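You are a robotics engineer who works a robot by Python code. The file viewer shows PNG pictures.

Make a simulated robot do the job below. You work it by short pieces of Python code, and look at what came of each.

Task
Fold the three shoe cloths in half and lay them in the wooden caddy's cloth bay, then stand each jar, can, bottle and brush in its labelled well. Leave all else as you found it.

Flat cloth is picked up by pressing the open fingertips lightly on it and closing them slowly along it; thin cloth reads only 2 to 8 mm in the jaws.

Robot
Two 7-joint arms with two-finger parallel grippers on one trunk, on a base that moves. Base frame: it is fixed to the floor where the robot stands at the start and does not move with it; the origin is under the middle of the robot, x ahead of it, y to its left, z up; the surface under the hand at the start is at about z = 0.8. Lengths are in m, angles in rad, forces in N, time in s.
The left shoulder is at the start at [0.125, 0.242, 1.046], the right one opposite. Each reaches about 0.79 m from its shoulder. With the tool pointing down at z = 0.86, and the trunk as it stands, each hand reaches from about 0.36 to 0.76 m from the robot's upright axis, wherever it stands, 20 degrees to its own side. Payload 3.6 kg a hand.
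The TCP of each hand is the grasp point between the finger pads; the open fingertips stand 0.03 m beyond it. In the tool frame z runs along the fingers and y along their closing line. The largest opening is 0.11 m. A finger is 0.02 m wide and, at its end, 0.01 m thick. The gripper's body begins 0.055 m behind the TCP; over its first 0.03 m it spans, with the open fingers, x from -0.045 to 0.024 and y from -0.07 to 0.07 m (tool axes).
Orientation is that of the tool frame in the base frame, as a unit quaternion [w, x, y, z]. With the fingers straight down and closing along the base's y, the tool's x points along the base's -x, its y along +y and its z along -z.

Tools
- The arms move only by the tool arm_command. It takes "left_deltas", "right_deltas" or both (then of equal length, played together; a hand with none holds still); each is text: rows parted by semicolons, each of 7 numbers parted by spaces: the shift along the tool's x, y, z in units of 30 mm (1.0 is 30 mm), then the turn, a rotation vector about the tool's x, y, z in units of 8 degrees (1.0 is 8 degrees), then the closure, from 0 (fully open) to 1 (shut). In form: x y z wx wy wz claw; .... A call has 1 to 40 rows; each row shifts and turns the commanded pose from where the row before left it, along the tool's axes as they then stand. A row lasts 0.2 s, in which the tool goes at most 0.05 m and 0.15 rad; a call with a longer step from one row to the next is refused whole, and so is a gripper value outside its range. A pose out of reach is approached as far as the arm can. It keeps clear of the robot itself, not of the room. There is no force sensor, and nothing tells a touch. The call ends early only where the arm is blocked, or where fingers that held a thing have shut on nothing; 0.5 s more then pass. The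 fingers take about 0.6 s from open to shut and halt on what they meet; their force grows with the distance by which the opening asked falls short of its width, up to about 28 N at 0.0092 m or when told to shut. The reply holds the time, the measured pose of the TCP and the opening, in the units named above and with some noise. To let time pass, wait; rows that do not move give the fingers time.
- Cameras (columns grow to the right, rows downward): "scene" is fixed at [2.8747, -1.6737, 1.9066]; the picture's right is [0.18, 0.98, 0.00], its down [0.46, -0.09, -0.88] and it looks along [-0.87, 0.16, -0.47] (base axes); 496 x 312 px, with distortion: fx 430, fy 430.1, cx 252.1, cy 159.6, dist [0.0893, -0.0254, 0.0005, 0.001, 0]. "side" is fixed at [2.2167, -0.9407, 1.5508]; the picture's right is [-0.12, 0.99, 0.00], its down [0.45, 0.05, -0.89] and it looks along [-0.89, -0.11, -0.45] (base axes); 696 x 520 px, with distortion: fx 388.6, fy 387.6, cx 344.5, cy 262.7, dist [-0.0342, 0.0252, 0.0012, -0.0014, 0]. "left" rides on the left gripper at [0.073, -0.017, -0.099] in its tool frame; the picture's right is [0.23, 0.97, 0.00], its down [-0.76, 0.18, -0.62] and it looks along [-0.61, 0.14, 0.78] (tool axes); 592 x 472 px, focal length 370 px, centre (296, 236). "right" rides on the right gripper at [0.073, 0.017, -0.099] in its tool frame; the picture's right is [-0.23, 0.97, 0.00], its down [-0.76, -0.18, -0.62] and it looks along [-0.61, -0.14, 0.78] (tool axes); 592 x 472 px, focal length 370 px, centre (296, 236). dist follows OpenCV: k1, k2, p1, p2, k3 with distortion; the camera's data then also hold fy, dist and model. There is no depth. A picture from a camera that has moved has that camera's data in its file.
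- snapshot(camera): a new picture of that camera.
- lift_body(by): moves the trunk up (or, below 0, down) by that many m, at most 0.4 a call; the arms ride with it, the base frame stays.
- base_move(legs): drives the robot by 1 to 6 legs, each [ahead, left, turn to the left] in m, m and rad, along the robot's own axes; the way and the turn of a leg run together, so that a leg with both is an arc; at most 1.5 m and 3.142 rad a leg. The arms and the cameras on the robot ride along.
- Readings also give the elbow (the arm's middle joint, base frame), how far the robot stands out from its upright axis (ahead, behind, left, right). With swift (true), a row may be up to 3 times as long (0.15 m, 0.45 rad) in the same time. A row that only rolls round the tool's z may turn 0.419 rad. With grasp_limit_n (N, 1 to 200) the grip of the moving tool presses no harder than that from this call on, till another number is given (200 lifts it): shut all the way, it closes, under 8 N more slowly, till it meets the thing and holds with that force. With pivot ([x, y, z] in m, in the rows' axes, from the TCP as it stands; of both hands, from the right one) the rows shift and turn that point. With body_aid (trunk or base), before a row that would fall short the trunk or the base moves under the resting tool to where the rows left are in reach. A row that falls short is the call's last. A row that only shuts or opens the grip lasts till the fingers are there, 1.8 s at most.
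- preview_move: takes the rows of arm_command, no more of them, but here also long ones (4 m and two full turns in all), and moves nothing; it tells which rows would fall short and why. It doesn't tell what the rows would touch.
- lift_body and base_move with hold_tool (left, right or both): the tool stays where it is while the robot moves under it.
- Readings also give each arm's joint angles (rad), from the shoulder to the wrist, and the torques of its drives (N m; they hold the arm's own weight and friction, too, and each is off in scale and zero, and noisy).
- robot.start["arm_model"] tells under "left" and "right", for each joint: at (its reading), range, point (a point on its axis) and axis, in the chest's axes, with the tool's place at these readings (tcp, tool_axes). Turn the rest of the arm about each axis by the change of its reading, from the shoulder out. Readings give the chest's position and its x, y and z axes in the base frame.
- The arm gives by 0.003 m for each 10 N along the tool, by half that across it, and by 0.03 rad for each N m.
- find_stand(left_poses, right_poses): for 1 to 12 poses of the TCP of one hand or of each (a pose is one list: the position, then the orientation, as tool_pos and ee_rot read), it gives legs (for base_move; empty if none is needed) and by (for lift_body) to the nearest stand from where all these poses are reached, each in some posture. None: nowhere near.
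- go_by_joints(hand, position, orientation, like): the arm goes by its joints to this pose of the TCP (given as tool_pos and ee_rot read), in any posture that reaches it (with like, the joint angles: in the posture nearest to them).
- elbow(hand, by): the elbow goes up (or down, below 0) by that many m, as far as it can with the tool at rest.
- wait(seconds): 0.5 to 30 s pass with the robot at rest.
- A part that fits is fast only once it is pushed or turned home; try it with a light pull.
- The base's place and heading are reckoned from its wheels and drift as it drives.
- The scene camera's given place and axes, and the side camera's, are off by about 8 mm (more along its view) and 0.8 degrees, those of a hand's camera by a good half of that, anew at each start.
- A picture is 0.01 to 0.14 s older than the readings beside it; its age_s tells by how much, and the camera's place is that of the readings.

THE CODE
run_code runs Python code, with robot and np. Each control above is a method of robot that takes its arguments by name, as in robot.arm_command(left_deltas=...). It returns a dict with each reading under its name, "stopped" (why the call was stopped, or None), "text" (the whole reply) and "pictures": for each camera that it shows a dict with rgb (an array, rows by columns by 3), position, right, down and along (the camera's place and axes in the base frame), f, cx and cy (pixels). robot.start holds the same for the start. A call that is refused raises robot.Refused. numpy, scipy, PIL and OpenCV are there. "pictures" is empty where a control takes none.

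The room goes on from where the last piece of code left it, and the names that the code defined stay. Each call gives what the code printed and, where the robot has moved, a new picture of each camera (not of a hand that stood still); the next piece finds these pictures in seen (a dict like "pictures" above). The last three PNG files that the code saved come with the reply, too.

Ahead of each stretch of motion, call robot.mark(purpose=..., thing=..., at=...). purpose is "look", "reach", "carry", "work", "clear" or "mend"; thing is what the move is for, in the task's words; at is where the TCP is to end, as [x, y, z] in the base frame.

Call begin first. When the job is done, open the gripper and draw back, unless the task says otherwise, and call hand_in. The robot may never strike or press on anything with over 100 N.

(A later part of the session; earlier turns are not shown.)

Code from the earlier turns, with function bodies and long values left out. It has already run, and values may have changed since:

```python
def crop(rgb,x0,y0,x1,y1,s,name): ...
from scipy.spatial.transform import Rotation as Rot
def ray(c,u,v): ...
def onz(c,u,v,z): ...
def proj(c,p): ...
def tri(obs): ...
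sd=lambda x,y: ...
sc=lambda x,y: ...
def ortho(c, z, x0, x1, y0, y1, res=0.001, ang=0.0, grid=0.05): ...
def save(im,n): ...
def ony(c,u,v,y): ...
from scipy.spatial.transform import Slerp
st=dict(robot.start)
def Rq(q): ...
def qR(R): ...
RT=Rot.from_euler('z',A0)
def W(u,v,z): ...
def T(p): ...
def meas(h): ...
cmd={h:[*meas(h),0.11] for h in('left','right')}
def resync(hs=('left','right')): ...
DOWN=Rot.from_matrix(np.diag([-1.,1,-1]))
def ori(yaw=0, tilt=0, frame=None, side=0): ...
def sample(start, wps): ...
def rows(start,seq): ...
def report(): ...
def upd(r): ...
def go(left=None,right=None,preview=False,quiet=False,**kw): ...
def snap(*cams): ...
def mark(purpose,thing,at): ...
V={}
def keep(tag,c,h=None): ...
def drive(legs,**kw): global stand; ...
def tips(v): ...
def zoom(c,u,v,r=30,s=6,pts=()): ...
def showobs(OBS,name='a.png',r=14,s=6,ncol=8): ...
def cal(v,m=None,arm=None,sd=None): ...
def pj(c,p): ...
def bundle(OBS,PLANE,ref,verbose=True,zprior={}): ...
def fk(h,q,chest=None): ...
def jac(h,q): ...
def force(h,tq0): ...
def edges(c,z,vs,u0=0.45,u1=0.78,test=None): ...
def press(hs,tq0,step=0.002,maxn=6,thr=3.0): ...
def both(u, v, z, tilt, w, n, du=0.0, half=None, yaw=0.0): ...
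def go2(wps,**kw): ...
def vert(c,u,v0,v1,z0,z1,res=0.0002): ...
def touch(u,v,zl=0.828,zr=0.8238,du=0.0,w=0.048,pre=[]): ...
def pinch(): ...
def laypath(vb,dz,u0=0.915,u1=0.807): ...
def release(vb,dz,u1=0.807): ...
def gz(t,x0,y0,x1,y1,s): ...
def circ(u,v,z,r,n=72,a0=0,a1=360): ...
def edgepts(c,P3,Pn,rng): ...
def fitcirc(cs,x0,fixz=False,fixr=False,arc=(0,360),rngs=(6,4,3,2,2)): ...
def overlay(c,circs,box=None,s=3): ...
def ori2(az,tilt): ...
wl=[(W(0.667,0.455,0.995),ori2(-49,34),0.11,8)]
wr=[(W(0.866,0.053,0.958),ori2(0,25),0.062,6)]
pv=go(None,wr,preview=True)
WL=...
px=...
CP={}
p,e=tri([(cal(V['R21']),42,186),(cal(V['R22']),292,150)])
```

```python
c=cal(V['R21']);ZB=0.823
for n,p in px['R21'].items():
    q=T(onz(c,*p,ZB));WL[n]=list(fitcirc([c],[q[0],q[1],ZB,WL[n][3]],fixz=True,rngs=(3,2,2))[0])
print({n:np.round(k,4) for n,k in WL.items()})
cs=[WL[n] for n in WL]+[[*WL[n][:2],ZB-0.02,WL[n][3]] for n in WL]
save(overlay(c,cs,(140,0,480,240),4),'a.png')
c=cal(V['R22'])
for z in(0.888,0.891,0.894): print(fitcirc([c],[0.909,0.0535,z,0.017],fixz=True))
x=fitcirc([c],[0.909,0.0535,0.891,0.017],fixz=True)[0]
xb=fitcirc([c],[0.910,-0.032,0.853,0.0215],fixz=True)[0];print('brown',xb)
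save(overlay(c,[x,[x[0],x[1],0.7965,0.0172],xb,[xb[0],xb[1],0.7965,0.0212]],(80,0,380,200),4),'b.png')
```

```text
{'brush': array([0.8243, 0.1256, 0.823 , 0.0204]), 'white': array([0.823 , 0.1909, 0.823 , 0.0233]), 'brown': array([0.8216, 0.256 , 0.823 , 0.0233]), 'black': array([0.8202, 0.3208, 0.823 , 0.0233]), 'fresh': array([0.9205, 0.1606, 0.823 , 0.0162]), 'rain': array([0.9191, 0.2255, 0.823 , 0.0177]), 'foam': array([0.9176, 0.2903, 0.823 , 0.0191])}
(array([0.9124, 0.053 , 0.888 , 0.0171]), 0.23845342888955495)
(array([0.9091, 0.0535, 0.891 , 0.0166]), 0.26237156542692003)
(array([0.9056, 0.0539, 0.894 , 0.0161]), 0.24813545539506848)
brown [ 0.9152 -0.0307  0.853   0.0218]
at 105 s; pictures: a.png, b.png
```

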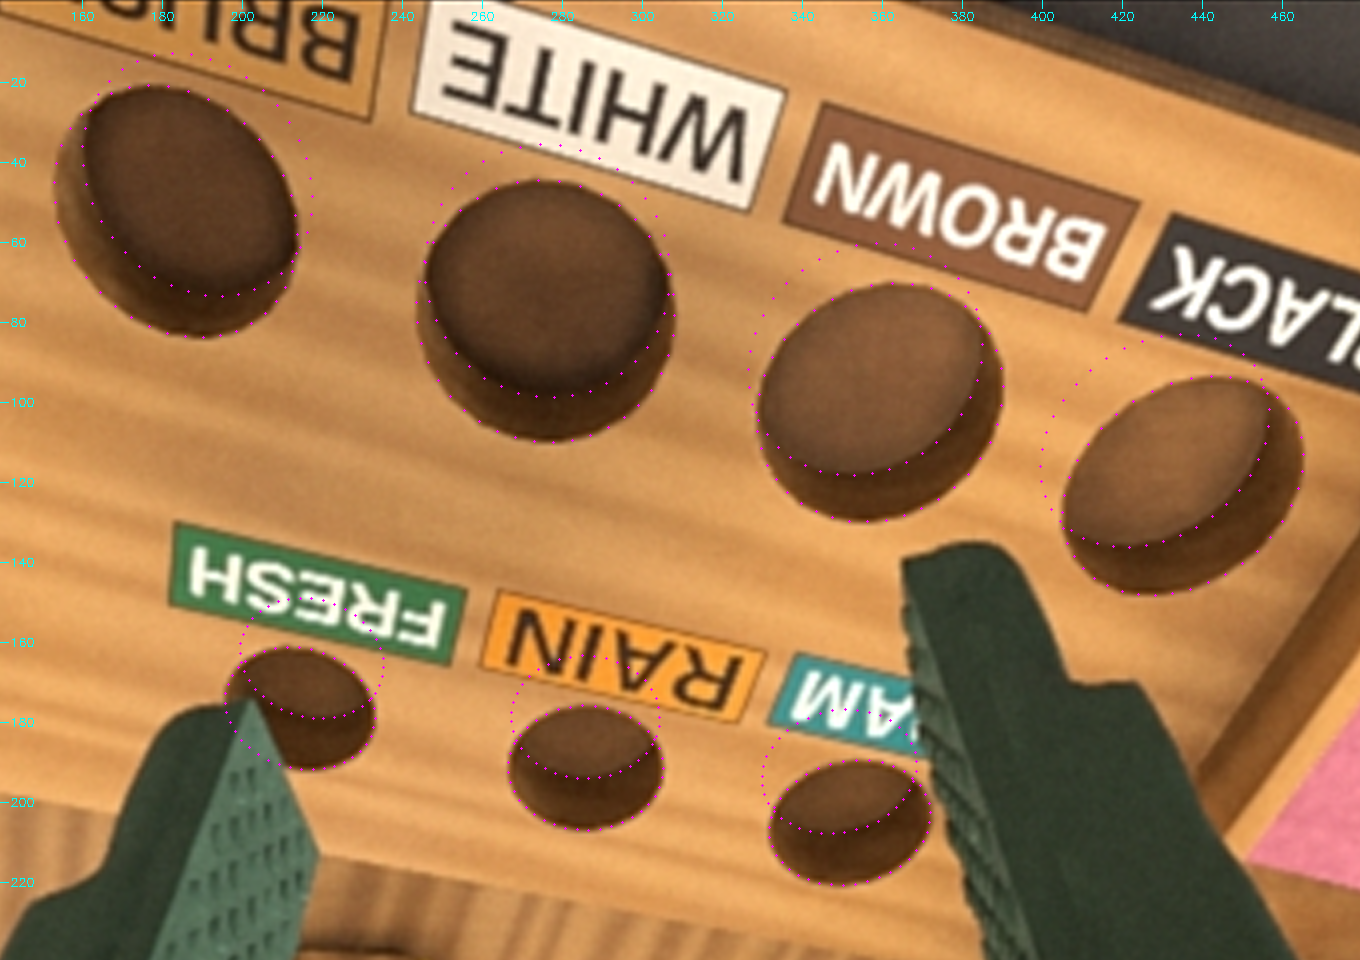

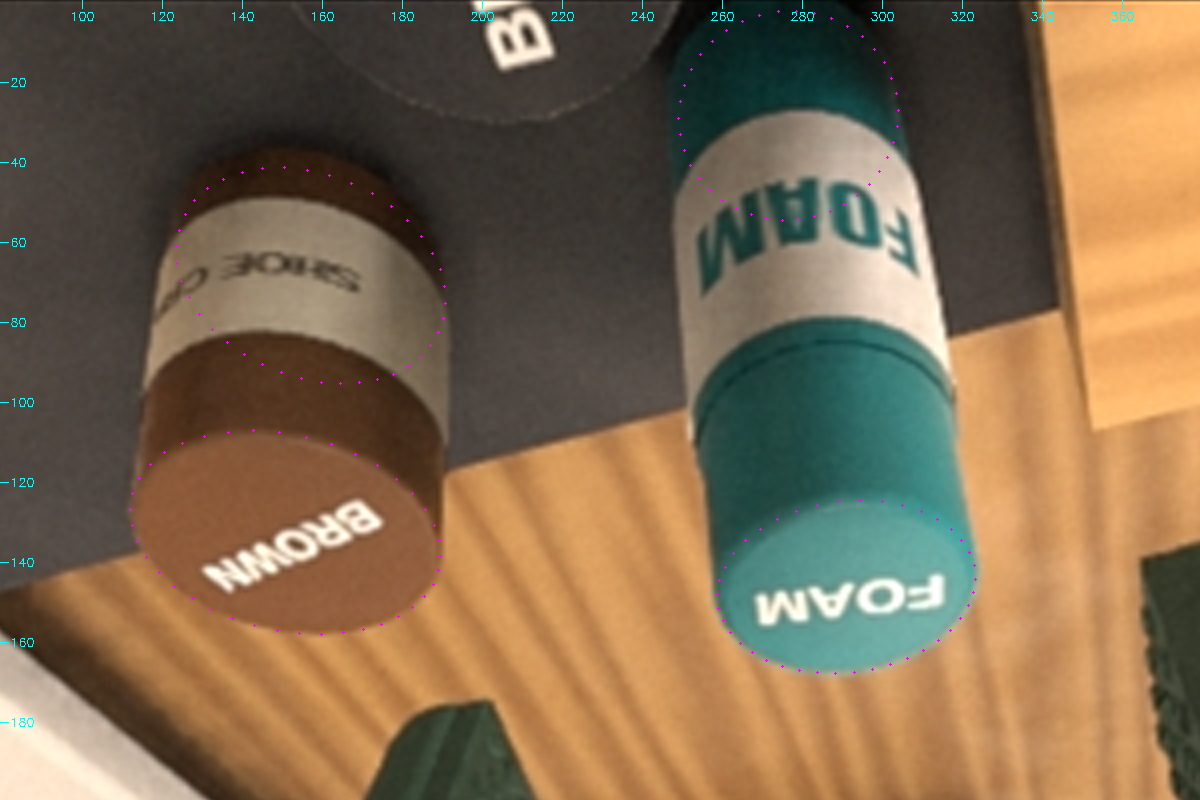

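```python
def tcp_for(P,R,d=0.015): return W(*P)-R.apply([0,0,d])
def grab(P,R,w,n=4,pre=[]):
    p=tcp_for(P,R)
    r=go(None,pre+[(p,R,w,n)],quiet=True)
    if r['stopped']: report(); return r
    print('before closing err',T(meas('right')[0]-p))
    return go(None,[(p,R,0.0,1)],grasp_limit_n=12)
RF=ori2(0,25)
P=[0.9085,0.053,0.872]
mark('reach','FOAM can',tcp_for(P,RF))
r=grab(P,RF,0.056)
keep('R23',snap('right'))
```

```text
before closing err [-0.0012  0.0001  0.0001]
left uvz [0.6663 0.4555 0.9956] err [-0.0007  0.0005  0.0006] rot err [-0.004 -0.002 -0.001] w 0.1099 
   q [1.684, 0.852, -0.941, 2.302, 2.068, -1.822, 1.115] tq [11.31, 1.15, 3.66, -1.08, -0.27, 0.24, 0.04] elb [0.5394 0.7885 1.023 ]
right uvz [0.9021 0.0532 0.8859] err [-0.      0.0002  0.0003] rot err [ 0.002  0.004 -0.002] w 0.035 
   q [1.948, 0.721, -1.66, 1.368, 1.772, -1.429, 1.114] tq [18.01, -0.72, 6.2, -1.91, -0.41, 0.32, -0.03] elb [ 0.5743 -0.0983  1.064 ]
t 108.1 base uv [0.1964 0.325 ] hd -17.704395869542438 chest [0.3014 0.3268 1.052 ] stopped None out [0.73, 0.31, 0.54, 0.49]
at 108 s; pictures: scene, right, side
```

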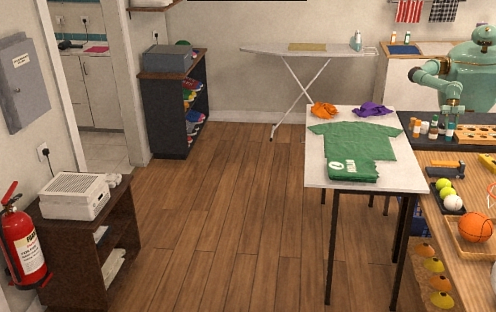

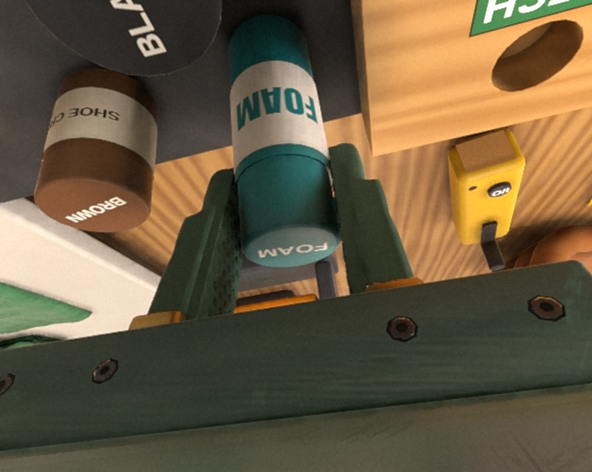

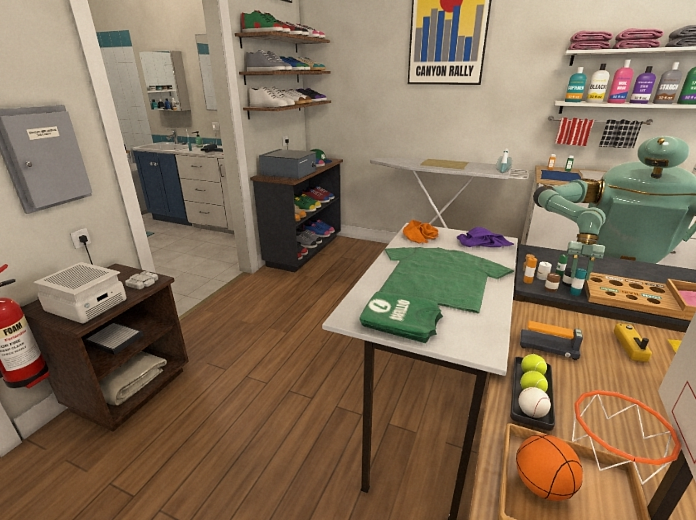

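```python
c2,c3=cal(V['R22']),cal(V['R23'])
print('fresh well',fitcirc([c2,c3],WL['fresh'],rngs=(6,4,3,2)))
for z in(0.821,0.823,0.825):
    q=T(onz(c3,537,56,z));print(z,fitcirc([c3],[q[0],q[1],z,0.0162],fixz=True)[0],fitcirc([c2],[0.92,0.16,z,0.0162],fixz=True)[0])
p,e=tri([(c2,152,132),(c3,94,205)]);xb=fitcirc([c2,c3],[*T(p),0.0215])[0];print('brown',xb)
p,e=tri([(c2,291,146),(c3,291,247)]);xt=fitcirc([c2,c3],[*T(p),0.0165])[0];print('foam top',xt)
xf=fitcirc([c3],[0.907,0.053,0.795,0.0177],fixz=True,fixr=True,arc=(100,260))[0];print('foot',xf)
xbf=fitcirc([c3],[0.911,-0.031,0.795,0.0212],fixz=True,fixr=True,arc=(100,170))[0];print('brown foot',xbf)
save(overlay(c3,[xf,xt,xb,xbf,[xf[0],xf[1],xt[2],0.0175]],(20,0,380,290),4),'a.png')
```

```text
fresh well (array([0.9218, 0.1613, 0.8203, 0.0166]), 0.2375845565487318)
0.821 [0.921  0.1608 0.821  0.0165] [0.9215 0.1609 0.821  0.0165]
0.823 [0.919  0.1594 0.823  0.0162] [0.9199 0.16   0.823  0.0163]
0.825 [0.9169 0.158  0.825  0.016 ] [0.9182 0.1591 0.825  0.0162]
brown [ 0.9149 -0.0307  0.8532  0.0218]
foam top [0.9093 0.0537 0.8914 0.0158]
foot [0.9069 0.053  0.795  0.0177]
brown foot [ 0.9122 -0.0288  0.795   0.0212]
at 108 s; pictures: a.png
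```

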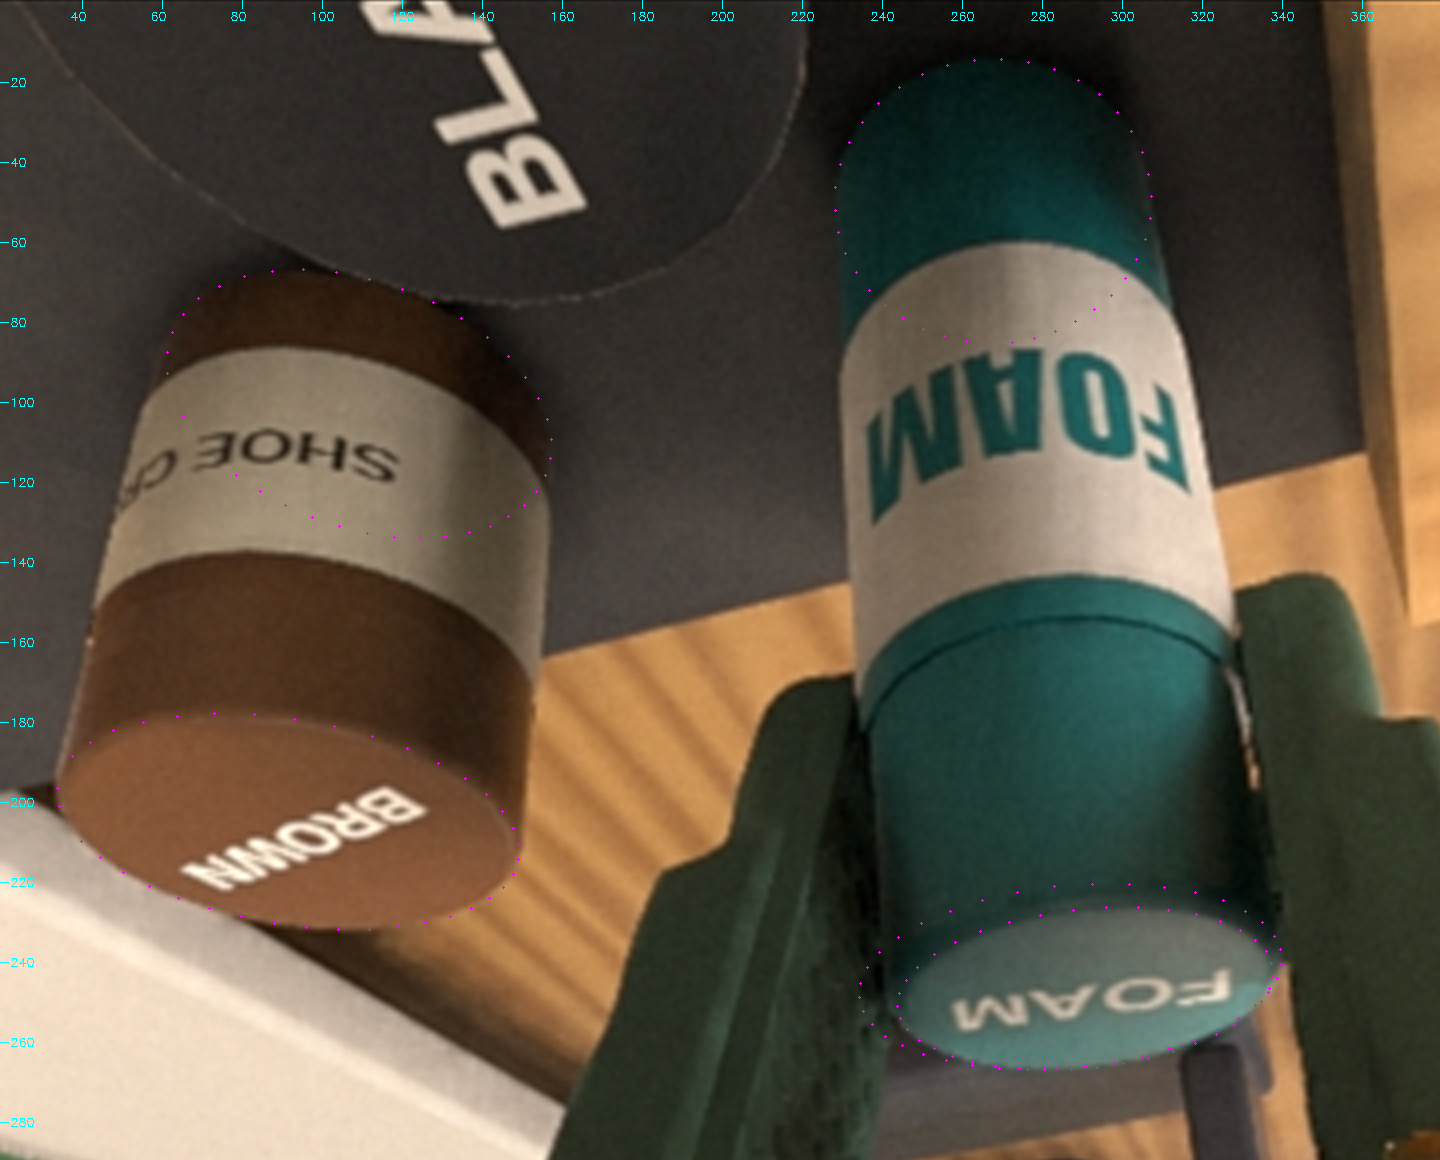

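```python
ZT=0.7925;ZB=0.8207
WELL={n:np.array([k[0]+0.001,k[1]+0.0005]) for n,k in WL.items()}
held={}
def set_held(n,uv,r):
    held.update(n=n,off=np.array(uv)-T(meas('right')[0])[:2],z0=meas('right')[0][2],r=r,R=cmd['right'][1])
def carry_to(n,h=0.05,gap=0.006,R=None,n1=3,n2=6,via=None):
    p0=T(cmd['right'][0]);R0=cmd['right'][1];R=R or R0
    off=(RT.inv()*R*R0.inv()*RT).apply([*held['off'],0])[:2];held['off']=off
    tgt=np.r_[WELL[n]-off+[0.0007,-0.0003],held['z0']+ZB-ZT+gap];d=tgt-p0;zc=p0[2]+h
    Rm=Slerp([0,1],Rot.concatenate([R0,R]))
    w=[(W(p0[0]+0.02*d[0],p0[1]+0.02*d[1],p0[2]+0.8*h),R0,0,n1),(W(p0[0]+0.45*d[0],p0[1]+0.45*d[1],zc+0.006),Rm(0.5),0,n2//2+1),(W(p0[0]+0.95*d[0],p0[1]+0.95*d[1],max(tgt[2]+0.012,zc-0.01 if via is None else via)),R,0,n2//2+1),(W(*tgt),R,0,3)]
    pv=go(None,w,preview=True);assert 'every row is in reach' in pv['text']
    return w,tgt
def arc_to(c,uv,half):
    d=T(c['position'])[:2]-np.array(uv)[:2];a=np.degrees(np.arctan2(d[1],d[0]));return (a-half,a+half)
def align(n,name='a.png',halfw=70,halff=75,useL=True):
    cs={'R':cal(dict(h='right',c=snap('right'),p=meas('right')[0],R=meas('right')[1])),'L':cal(dict(h='left',c=snap('left'),p=meas('left')[0],R=meas('left')[1]))}
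    p=T(meas('right')[0]);gap=p[2]-held['z0']-(ZB-ZT);ims=[];res={}
    for k,c in cs.items():
        zb=ZB if k=='R' else 0.829
        w0=WELL[n] if k=='R' else WLEFT[n]
        xw,ew=fitcirc([c],[*w0,zb,WL[n][3]],fixz=True,fixr=True,arc=arc_to(c,w0,halfw),rngs=(5,4,3,2,2) if k=='R' else (1.5,1.5))
        f0=p[:2]+held['off']+(xw[:2]-WELL[n] if k=='L' else 0)
        xf,ef=fitcirc([c],[*f0,zb+gap,held['r']],fixz=True,fixr=True,arc=arc_to(c,w0,halff),rngs=(5,4,3,2,2) if k=='R' else (2.5,2,1.5,1.5))
        ray_=xw[:3]-T(c['position']);res[k]=(xf[:2]-xw[:2],ray_[:2]/-ray_[2])
        print(k,'well',xw[:2],'foot',xf[:2],'foot-well mm',(1000*res[k][0]).round(1),'fit',round(ew,2),round(ef,2))
        m=pj(c,W(*xw[:3]))[0];rr,s=((80,4) if k=='R' else (32,10))
        ims.append(overlay(c,[xw,xf],(int(m[0])-rr,int(m[1])-rr,int(m[0])+rr,int(m[1])+rr),s))
    A=np.array([[1,0,res['R'][1][0]],[0,1,res['R'][1][1]],[1,0,res['L'][1][0]],[0,1,res['L'][1][1]],[0,0,0.15]]);b=np.r_[res['R'][0],res['L'][0],0]
    s=np.linalg.lstsq(A,b,rcond=None)[0];print('gap %.4f'%gap,'joint du dv dgap mm',(1000*s).round(1),'resid',(1000*(A@s-b)).round(1))
    save(np.hstack(ims),name);return s,res
cl=cal(V['L22']);WLEFT={}
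for n,pp in px['L22'].items():
    q=T(onz(cl,*pp,0.829));WLEFT[n]=fitcirc([cl],[q[0],q[1],0.829,WL[n][3]],fixz=True,rngs=(3,3,2,2))[0][:2]
set_held('foam',[0.909,0.0535],0.0175)
w,tgt=carry_to('foam')
mark('carry','FOAM can',W(tgt[0],tgt[1],tgt[2]-0.026))
r=go(None,w)
s,res=align('foam')
```

```text
right rows 14 max step [0.037 0.   ]
every row is in reach
left uvz [0.6664 0.4561 0.9947] err [-0.0006  0.0011 -0.0003] rot err [-0.004 -0.002 -0.001] w 0.1099 
   q [1.686, 0.853, -0.939, 2.302, 2.068, -1.822, 1.115] tq [11.11, 1.51, 3.79, -1.07, -0.25, 0.18, 0.04] elb [0.5395 0.7893 1.0221]
right uvz [0.9125 0.2905 0.9202] err [0.0001 0.0003 0.0001] rot err [ 0.002  0.002 -0.002] w 0.0347 
   q [2.014, 0.112, -1.676, 1.023, 1.848, -1.559, 1.415] tq [20.51, 0.96, 5.06, -2.19, -0.59, 0.26, -0.02] elb [0.632  0.0812 1.0882]
t 111.1 base uv [0.1964 0.325 ] hd -17.704395869542438 chest [0.3019 0.3267 1.0516] stopped None out [0.74, 0.31, 0.54, 0.32]
R well [0.9204 0.2895] foot [0.9186 0.2899] foot-well mm [-1.8  0.3] fit 0.24 0.24
L well [0.9132 0.2874] foot [0.9078 0.2906] foot-well mm [-5.4  3.2] fit 0.05 0.19
gap 0.0061 joint du dv dgap mm [ 0.1 -0.3 -3.2] resid [-0.4 -0.2  0.4  0.2 -0.5]
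at 111 s; pictures: scene, right, side, a.png
```

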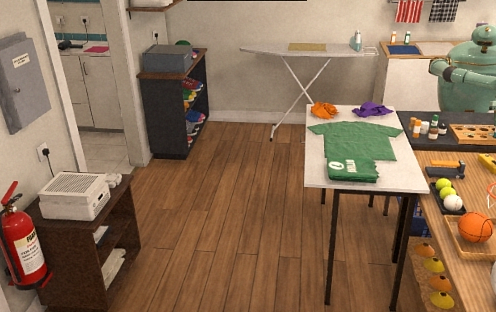

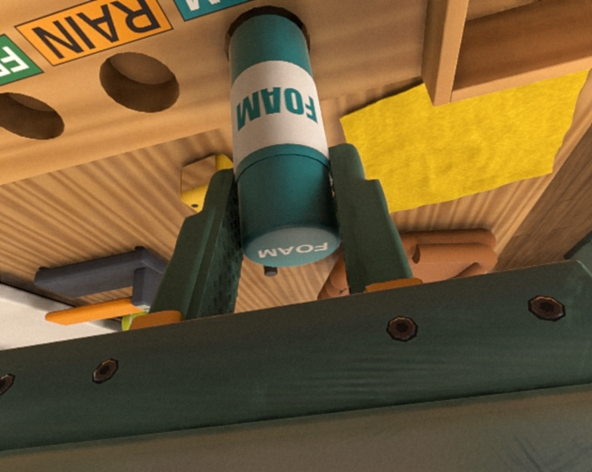

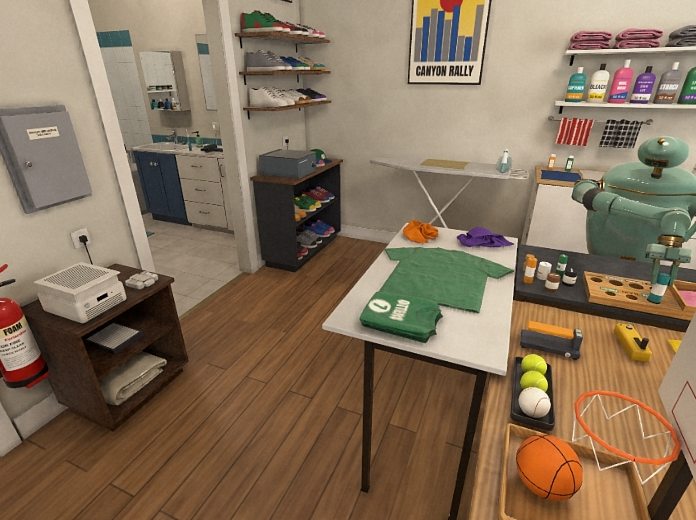

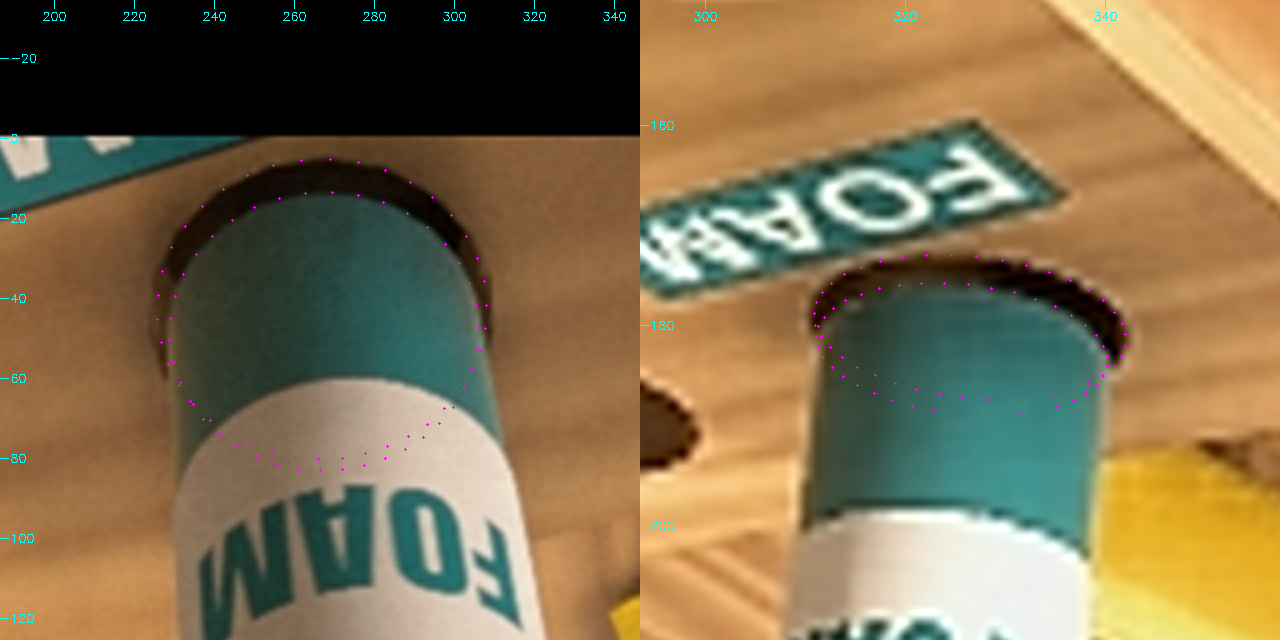

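```python
def insert(duv,gap,extra=0.001):
    p=T(cmd['right'][0]);R=cmd['right'][1];q=p+[duv[0],duv[1],0]
    r=go(None,[(W(*(q-[0,0,max(gap-0.002,0.001)])),R,0,1),(W(*(q-[0,0,gap+0.006])),R,0,2)],quiet=True)
    e=T(meas('right')[0]-cmd['right'][0]);print('entered, err',e,st['right_joint torques'])
    if e[2]>0.002 or r['stopped']: report();return False
    r=go(None,[(W(*(q-[0,0,gap+0.017])),R,0,2),(W(*(q-[0,0,gap+0.020+extra])),R,0,2)])
    return True
print(st['right_joint torques'])
ok=insert([0.0005,0.0002],0.003)
c=snap('left');crop(c['rgb'],220,130,400,290,5,'a.png')
```

```text
[20.51, 0.96, 5.06, -2.19, -0.59, 0.26, -0.02]
entered, err [-0.0011  0.0005  0.0002] [20.09, 1.07, 4.85, -2.12, -0.68, 0.31, 0.0]
left uvz [0.6662 0.4562 0.9948] err [-0.0008  0.0012 -0.0002] rot err [-0.004 -0.002 -0.001] w 0.1099 
   q [1.686, 0.853, -0.939, 2.302, 2.068, -1.822, 1.115] tq [11.03, 1.0, 3.85, -1.13, -0.27, 0.21, 0.03] elb [0.5395 0.7893 1.0221]
right uvz [0.9122 0.2914 0.8965] err [-0.0007  0.0011  0.0004] rot err [ 0.002  0.002 -0.   ] w 0.0347 
   q [1.988, 0.112, -1.714, 1.031, 1.819, -1.499, 1.415] tq [20.33, 0.88, 4.92, -2.15, -0.65, 0.22, 0.07] elb [0.633  0.0805 1.079 ]
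t 113.4 base uv [0.1964 0.325 ] hd -17.704395869542438 chest [0.3018 0.3268 1.0516] stopped None out [0.74, 0.31, 0.54, 0.32]
at 113 s; pictures: scene, right, side, a.png
```

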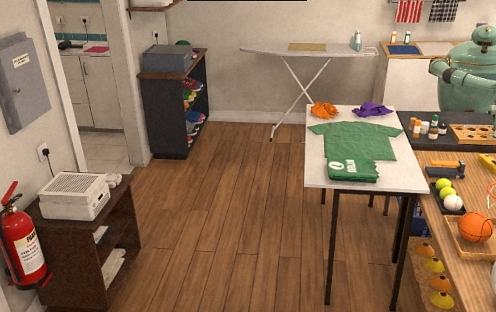

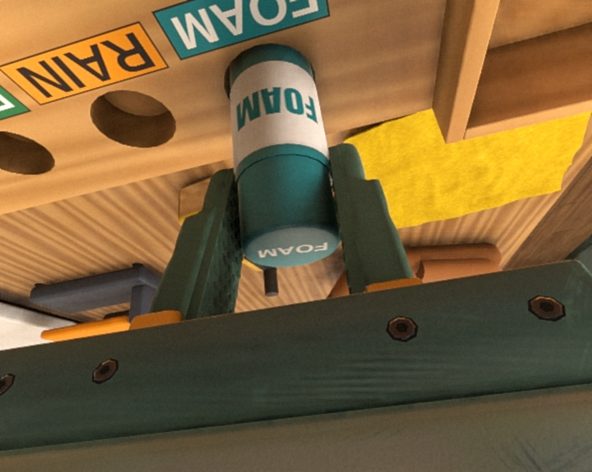

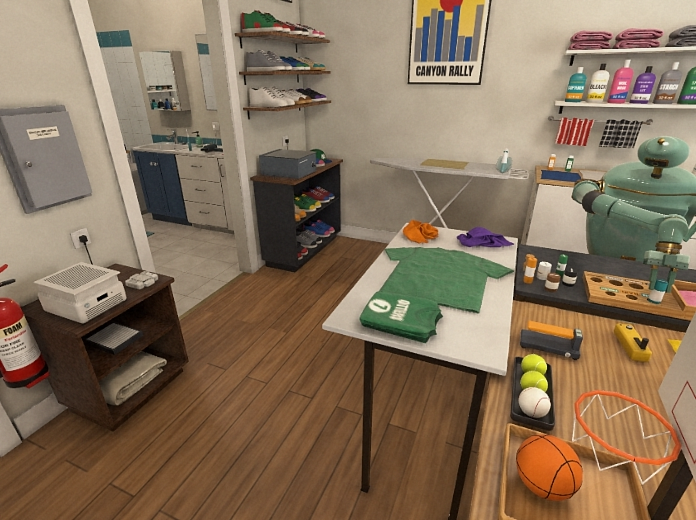

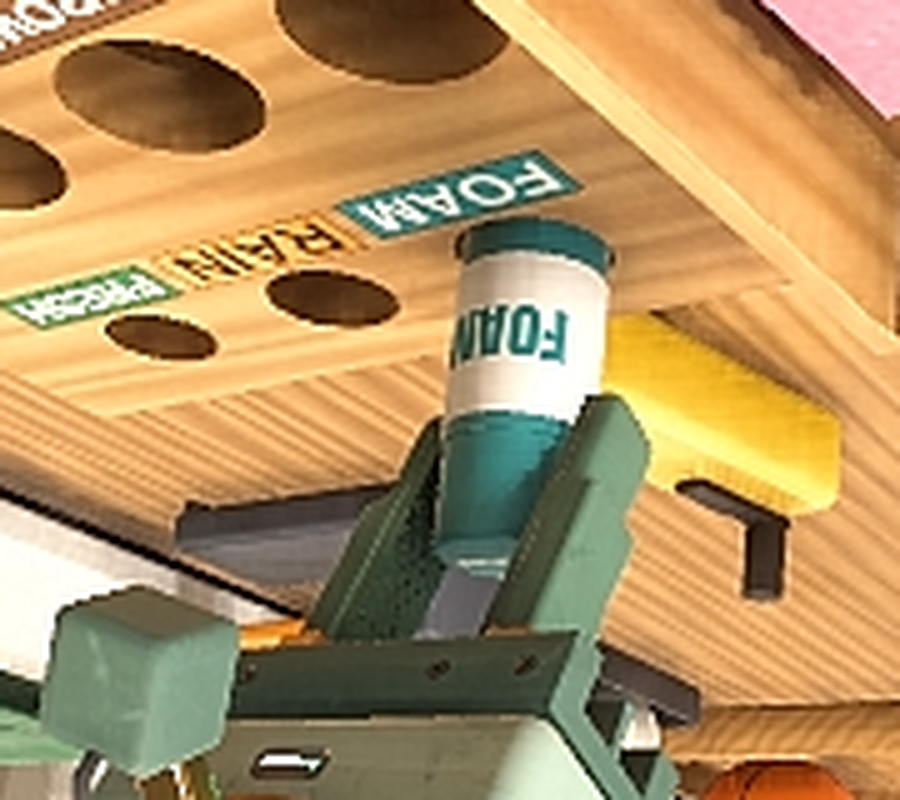

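```python
def letgo(w,down=0.002,up=0.062,back=0.018):
    p=T(cmd['right'][0])-[0,0,down];R=cmd['right'][1]
    d=RT.inv().apply(R.apply([0,0,-1]));d=d[:2]/max(np.linalg.norm(d[:2]),0.3)
    a=[(W(*p),R,0,1)] if down>0 else []
    return a+[(W(*p),R,w,1),(W(p[0]+back*d[0],p[1]+back*d[1],p[2]+up),R,w,3)]
w1=letgo(0.052)
w2=[(W(0.86,0.09,0.972),RF,0.054,5),(W(0.838,-0.110,0.958),RF,0.054,6)]
pv=go(None,w1+w2,preview=True);assert 'every row is in reach' in pv['text']
mark('clear','FOAM can',w1[-1][0])
r=go(None,w1,quiet=True)
c=snap('left');crop(c['rgb'],220,130,400,290,4,'a.png')
mark('reach','RAIN can',W(0.874,-0.11,0.885))
r=go(None,w2)
keep('R24',snap('right'))
```

```text
right rows 16 max step [0.053 0.   ]
every row is in reach
left uvz [0.6661 0.4563 0.9948] err [-0.0009  0.0013 -0.0002] rot err [-0.004 -0.002 -0.001] w 0.1099 
   q [1.686, 0.853, -0.939, 2.302, 2.068, -1.822, 1.115] tq [11.05, 0.69, 3.69, -1.22, -0.22, 0.18, 0.06] elb [0.5395 0.7893 1.0221]
right uvz [ 0.837  -0.1095  0.9583] err [-0.001   0.0005  0.0003] rot err [-0.003 -0.001  0.003] w 0.0548 
   q [2.093, 1.122, -1.613, 1.475, 1.965, -1.587, 0.836] tq [14.36, -1.64, 5.74, -1.19, -0.36, 0.28, 0.05] elb [ 0.4806 -0.1822  1.0799]
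t 117.7 base uv [0.1964 0.325 ] hd -17.704395869542438 chest [0.3016 0.3268 1.0516] stopped None out [0.66, 0.31, 0.54, 0.57]
at 118 s; pictures: scene, right, side, a.png
```

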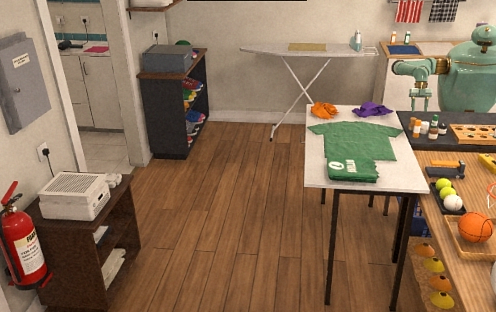

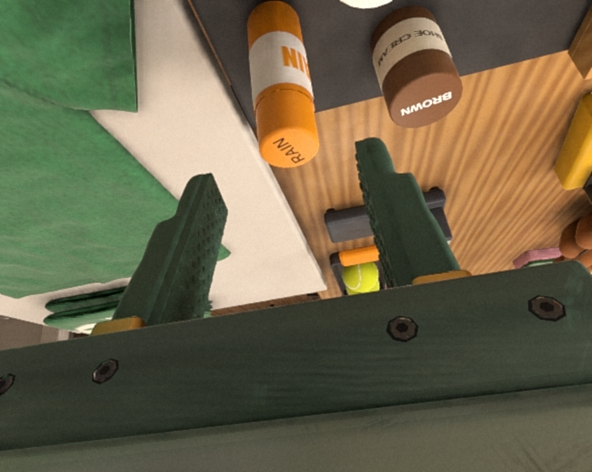

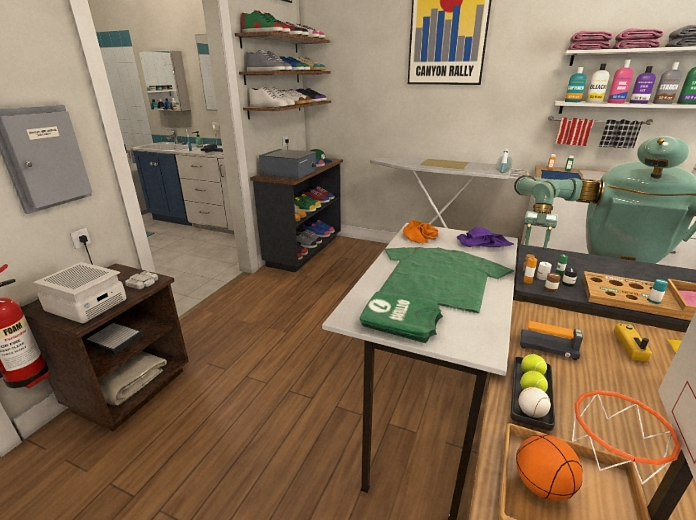

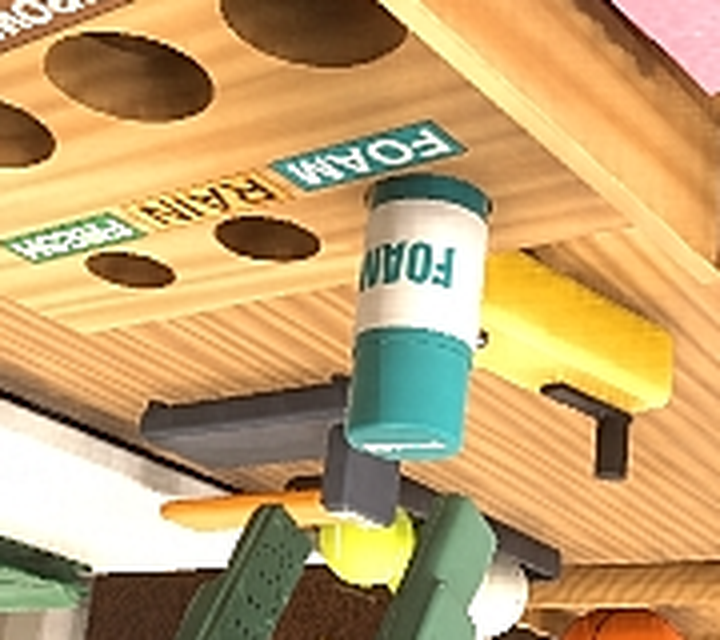

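```python
def locate(t,uv0,r,ztop,box=None,name='a.png',rt=None):
    c=cal(V[t]);arc=arc_to(c,uv0,80)
    xf=fitcirc([c],[*uv0,ZT,r],fixz=True,fixr=True,arc=arc)[0]
    xt=fitcirc([c],[*xf[:2],ztop,rt or r],fixz=True)[0]
    print('foot',xf,'top',xt)
    m=pj(c,W(*xf[:2],0.5*(ztop+ZT)))[0].astype(int)
    save(overlay(c,[xf,xt],(m[0]-110,max(m[1]-130,-10),m[0]+110,m[1]+140),3),name)
    return xf,xt
xf,xt=locate('R24',[0.880,-0.110],0.016,0.890,rt=0.015)
print('brown',fitcirc([cal(V['R24'])],[0.915,-0.0307,0.853,0.0218],fixz=True))
```

```text
foot [ 0.8801 -0.1124  0.7925  0.016 ] top [ 0.8819 -0.1115  0.89    0.0156]
brown (array([ 0.9111, -0.0308,  0.853 ,  0.0213]), 0.252615888580057)
at 118 s; pictures: a.png
```

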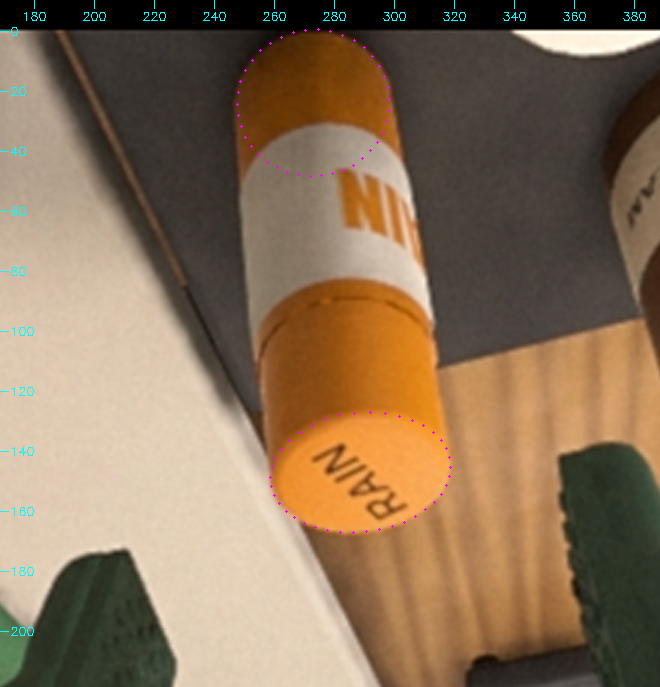

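```python
P=[0.8815,-0.112,0.871]
r=grab(P,RF,0.054)
keep('R25',snap('right'))
xf,xt=locate('R25',[0.881,-0.112],0.016,0.890,rt=0.015)
print('top stereo',fitcirc([cal(V['R24']),cal(V['R25'])],xt))
```

```text
before closing err [0.0001 0.0004 0.0003]
left uvz [0.6661 0.456  0.9949] err [-0.0009  0.001  -0.0001] rot err [-0.004 -0.002 -0.001] w 0.1099 
   q [1.686, 0.853, -0.939, 2.302, 2.068, -1.822, 1.115] tq [11.19, 1.05, 3.85, -1.16, -0.27, 0.16, 0.06] elb [0.5395 0.7893 1.0221]
right uvz [ 0.8753 -0.1114  0.8846] err [0.0001 0.0006 0.    ] rot err [-0.004 -0.005  0.002] w 0.0323 
   q [1.915, 1.026, -1.604, 1.311, 1.845, -1.372, 0.703] tq [16.08, -0.03, 6.03, -0.78, -0.25, 0.4, 0.05] elb [ 0.5094 -0.1656  1.0533]
t 120.5 base uv [0.1964 0.325 ] hd -17.704395869542438 chest [0.3017 0.3265 1.0516] stopped None out [0.7, 0.31, 0.54, 0.56]
foot [ 0.8819 -0.1122  0.7925  0.016 ] top [ 0.8865 -0.1117  0.89    0.0148]
top stereo (array([ 0.8787, -0.1104,  0.8935,  0.0141]), 0.4840101711948309)
at 121 s; pictures: scene, right, side, a.png
```

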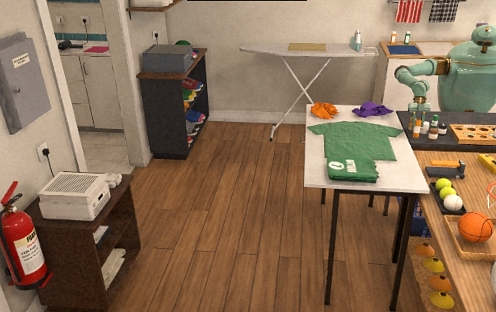

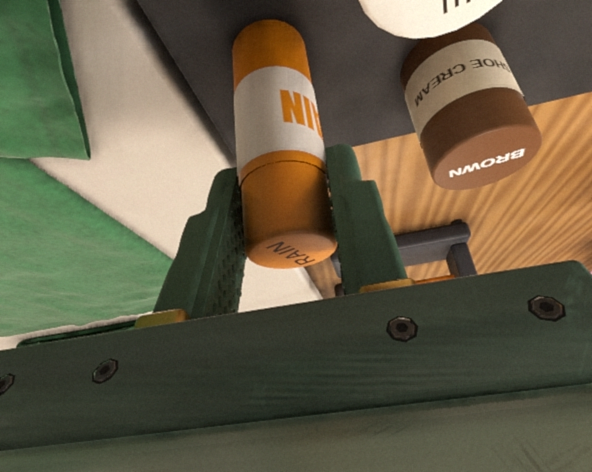

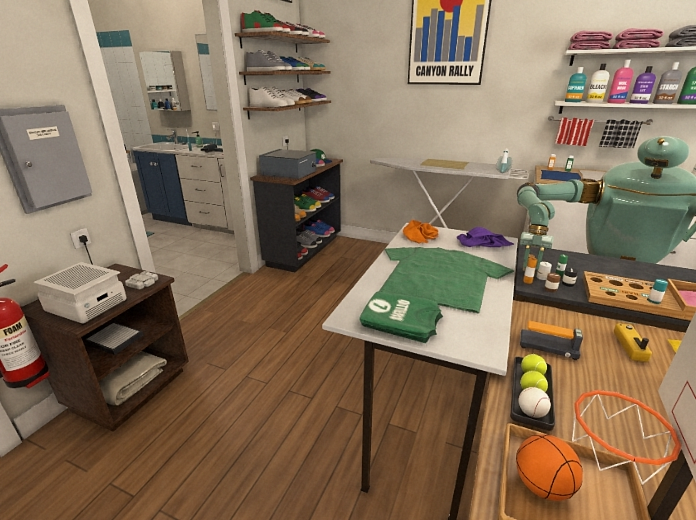

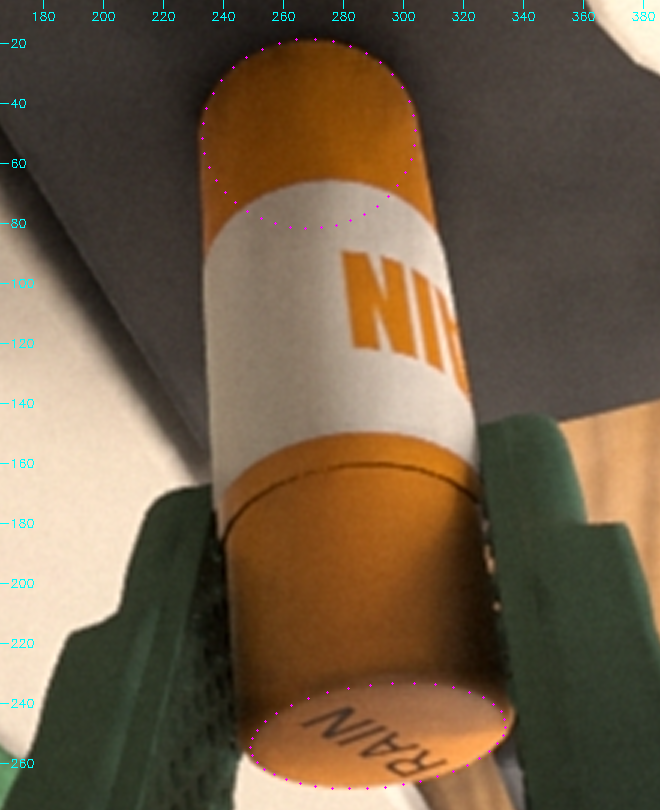

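```python
OBJ={'white':[0.824,-0.058,0.854,0.022],'black':[0.840,0.033,0.854,0.022],'brown':[0.913,-0.031,0.854,0.022],'fresh':[0.776,0.003,0.884,0.0145],'brush':[0.780,-0.117,0.864,0.019],'foam':[*WELL['foam'],0.901,0.0178]}
def hand_pts(w):
    P=[]
    for s in(-1,1):
        for z in np.arange(0.03,-0.056,-0.005):
            th=0.011 if z>0.013 else 0.015+0.006*(0.013-z)/0.068
            for x in(-0.01,0,0.01):
                for y in(0,th/2,th): P.append([x,s*(w/2+y),z])
    for x in np.linspace(-0.045,0.024,6):
        for y in np.linspace(-0.072,0.072,13): P.append([x,y,-0.055])
    for dx in(-1,1):
        for dy in(-1,1):
            for dz in(-1,1): P.append([0.075+dx*0.017,0.017+dy*0.017,-0.101+dz*0.017])
    return np.array(P)
def clearance(wps,skip=(),holding=False,w=None):
    seq=[cmd['right']]+sample(cmd['right'],wps);best={}
    for (p0,R0,g0),(p1,R1,g1) in zip(seq[:-1],seq[1:]):
        for f in(0.25,0.5,0.75,1):
            p=p0+(p1-p0)*f;g=max(g0+(g1-g0)*f,2*held['r'] if holding else 0.002) if w is None else w
            Q=T(p+R1.apply(hand_pts(g)))
            if holding:
                c=T(p);a=np.linspace(0,6.28,16);zf=ZT+c[2]-held['z0']
                Q=np.vstack([Q]+[np.stack([c[0]+held['off'][0]+held['r']*np.cos(a),c[1]+held['off'][1]+held['r']*np.sin(a),np.full(16,zf+k)],1) for k in(0,0.02,0.04)])
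            for n,(u,v,z,rr) in OBJ.items():
                if n in skip: continue
                dr=np.hypot(Q[:,0]-u,Q[:,1]-v)-rr;dz=Q[:,2]-z
                d=np.where((dr<0)&(dz<0),np.maximum(dr,dz),np.hypot(np.maximum(dr,0),np.maximum(dz,0))).min()
                best[n]=min(best.get(n,9),d)
    print('clearance mm',{n:round(1000*d) for n,d in best.items() if d<0.04});return min(best.values())
set_held('rain',[0.8812,-0.112],0.016)
w,tgt=carry_to('rain',h=0.088,gap=0.007,n1=3,n2=10,via=0.94)
assert clearance(w,holding=True)>0.008
mark('carry','RAIN can',W(tgt[0],tgt[1],tgt[2]-0.026))
r=go(None,w)
s,res=align('rain')
```

```text
right rows 18 max step [0.035 0.   ]
every row is in reach
clearance mm {'white': 34, 'black': 38, 'brown': 24, 'foam': 17}
left uvz [0.6661 0.4562 0.9948] err [-0.0009  0.0012 -0.0002] rot err [-0.004 -0.002 -0.001] w 0.1099 
   q [1.682, 0.853, -0.939, 2.302, 2.066, -1.822, 1.115] tq [10.95, 1.49, 3.75, -1.14, -0.32, 0.23, 0.02] elb [0.5395 0.7893 1.0221]
right uvz [0.9143 0.2264 0.92  ] err [-0.0006  0.0001  0.0002] rot err [-0.003 -0.003  0.003] w 0.0323 
   q [2.023, 0.291, -1.688, 1.168, 1.834, -1.529, 1.368] tq [20.56, 0.76, 5.5, -2.23, -0.52, 0.12, -0.01] elb [0.625  0.0242 1.0897]
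t 124.6 base uv [0.1964 0.325 ] hd -17.704395869542438 chest [0.3015 0.3269 1.0523] stopped None out [0.74, 0.31, 0.54, 0.37]
R well [0.9216 0.2246] foot [0.921 0.226] foot-well mm [-0.6  1.3] fit 0.01 0.25
L well [0.9146 0.2219] foot [0.9108 0.2276] foot-well mm [-3.8  5.7] fit 0.02 0.04
gap 0.0072 joint du dv dgap mm [ 1.6  0.8 -3.2] resid [-0.1 -0.   0.1  0.  -0.5]
at 125 s; pictures: scene, right, side, a.png
```

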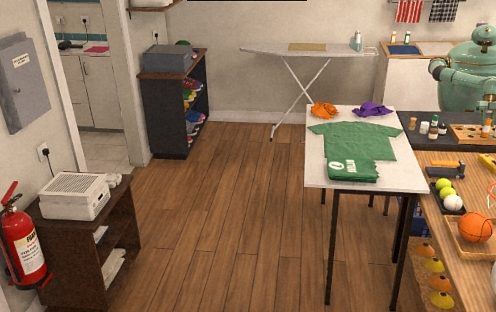

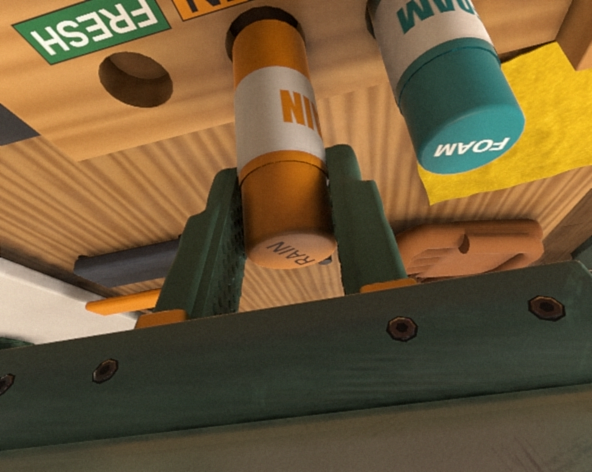

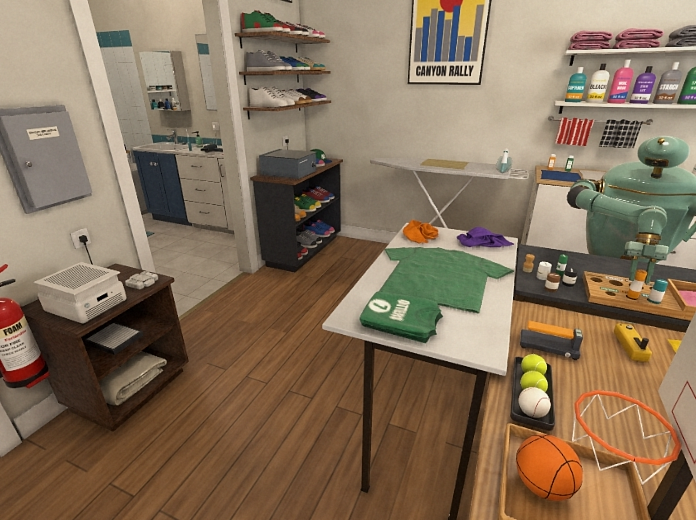

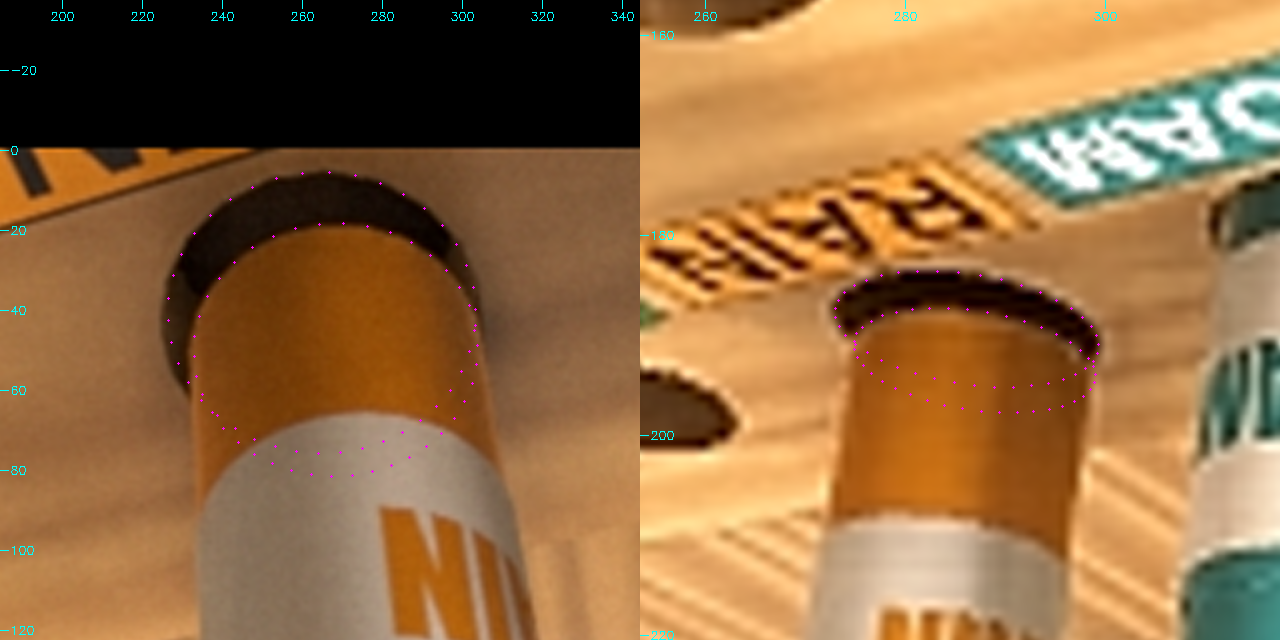

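```python
ok=insert([-0.0013,-0.0012],0.004,extra=0.003)
c=snap('left');crop(c['rgb'],200,130,380,290,5,'a.png')
```

```text
entered, err [-0.0004  0.0003  0.0006] [19.98, 0.52, 5.48, -2.01, -0.58, 0.28, -0.04]
left uvz [0.6656 0.4559 0.995 ] err [-0.0014  0.0009  0.    ] rot err [-0.004 -0.002 -0.001] w 0.1099 
   q [1.681, 0.853, -0.939, 2.302, 2.065, -1.82, 1.114] tq [10.68, 1.22, 3.77, -1.13, -0.31, 0.25, 0.0] elb [0.5394 0.7894 1.0231]
right uvz [0.9132 0.2254 0.8945] err [-0.0004  0.0003  0.0017] rot err [-0.002 -0.005  0.003] w 0.0323 
   q [1.991, 0.298, -1.724, 1.185, 1.792, -1.466, 1.372] tq [17.96, 0.08, 4.67, -1.9, -0.45, 0.32, 0.05] elb [0.6256 0.0225 1.081 ]
t 126.6 base uv [0.1964 0.325 ] hd -17.704395869542438 chest [0.301  0.3269 1.0526] stopped None out [0.74, 0.31, 0.54, 0.38]
at 127 s; pictures: scene, right, side, a.png
```

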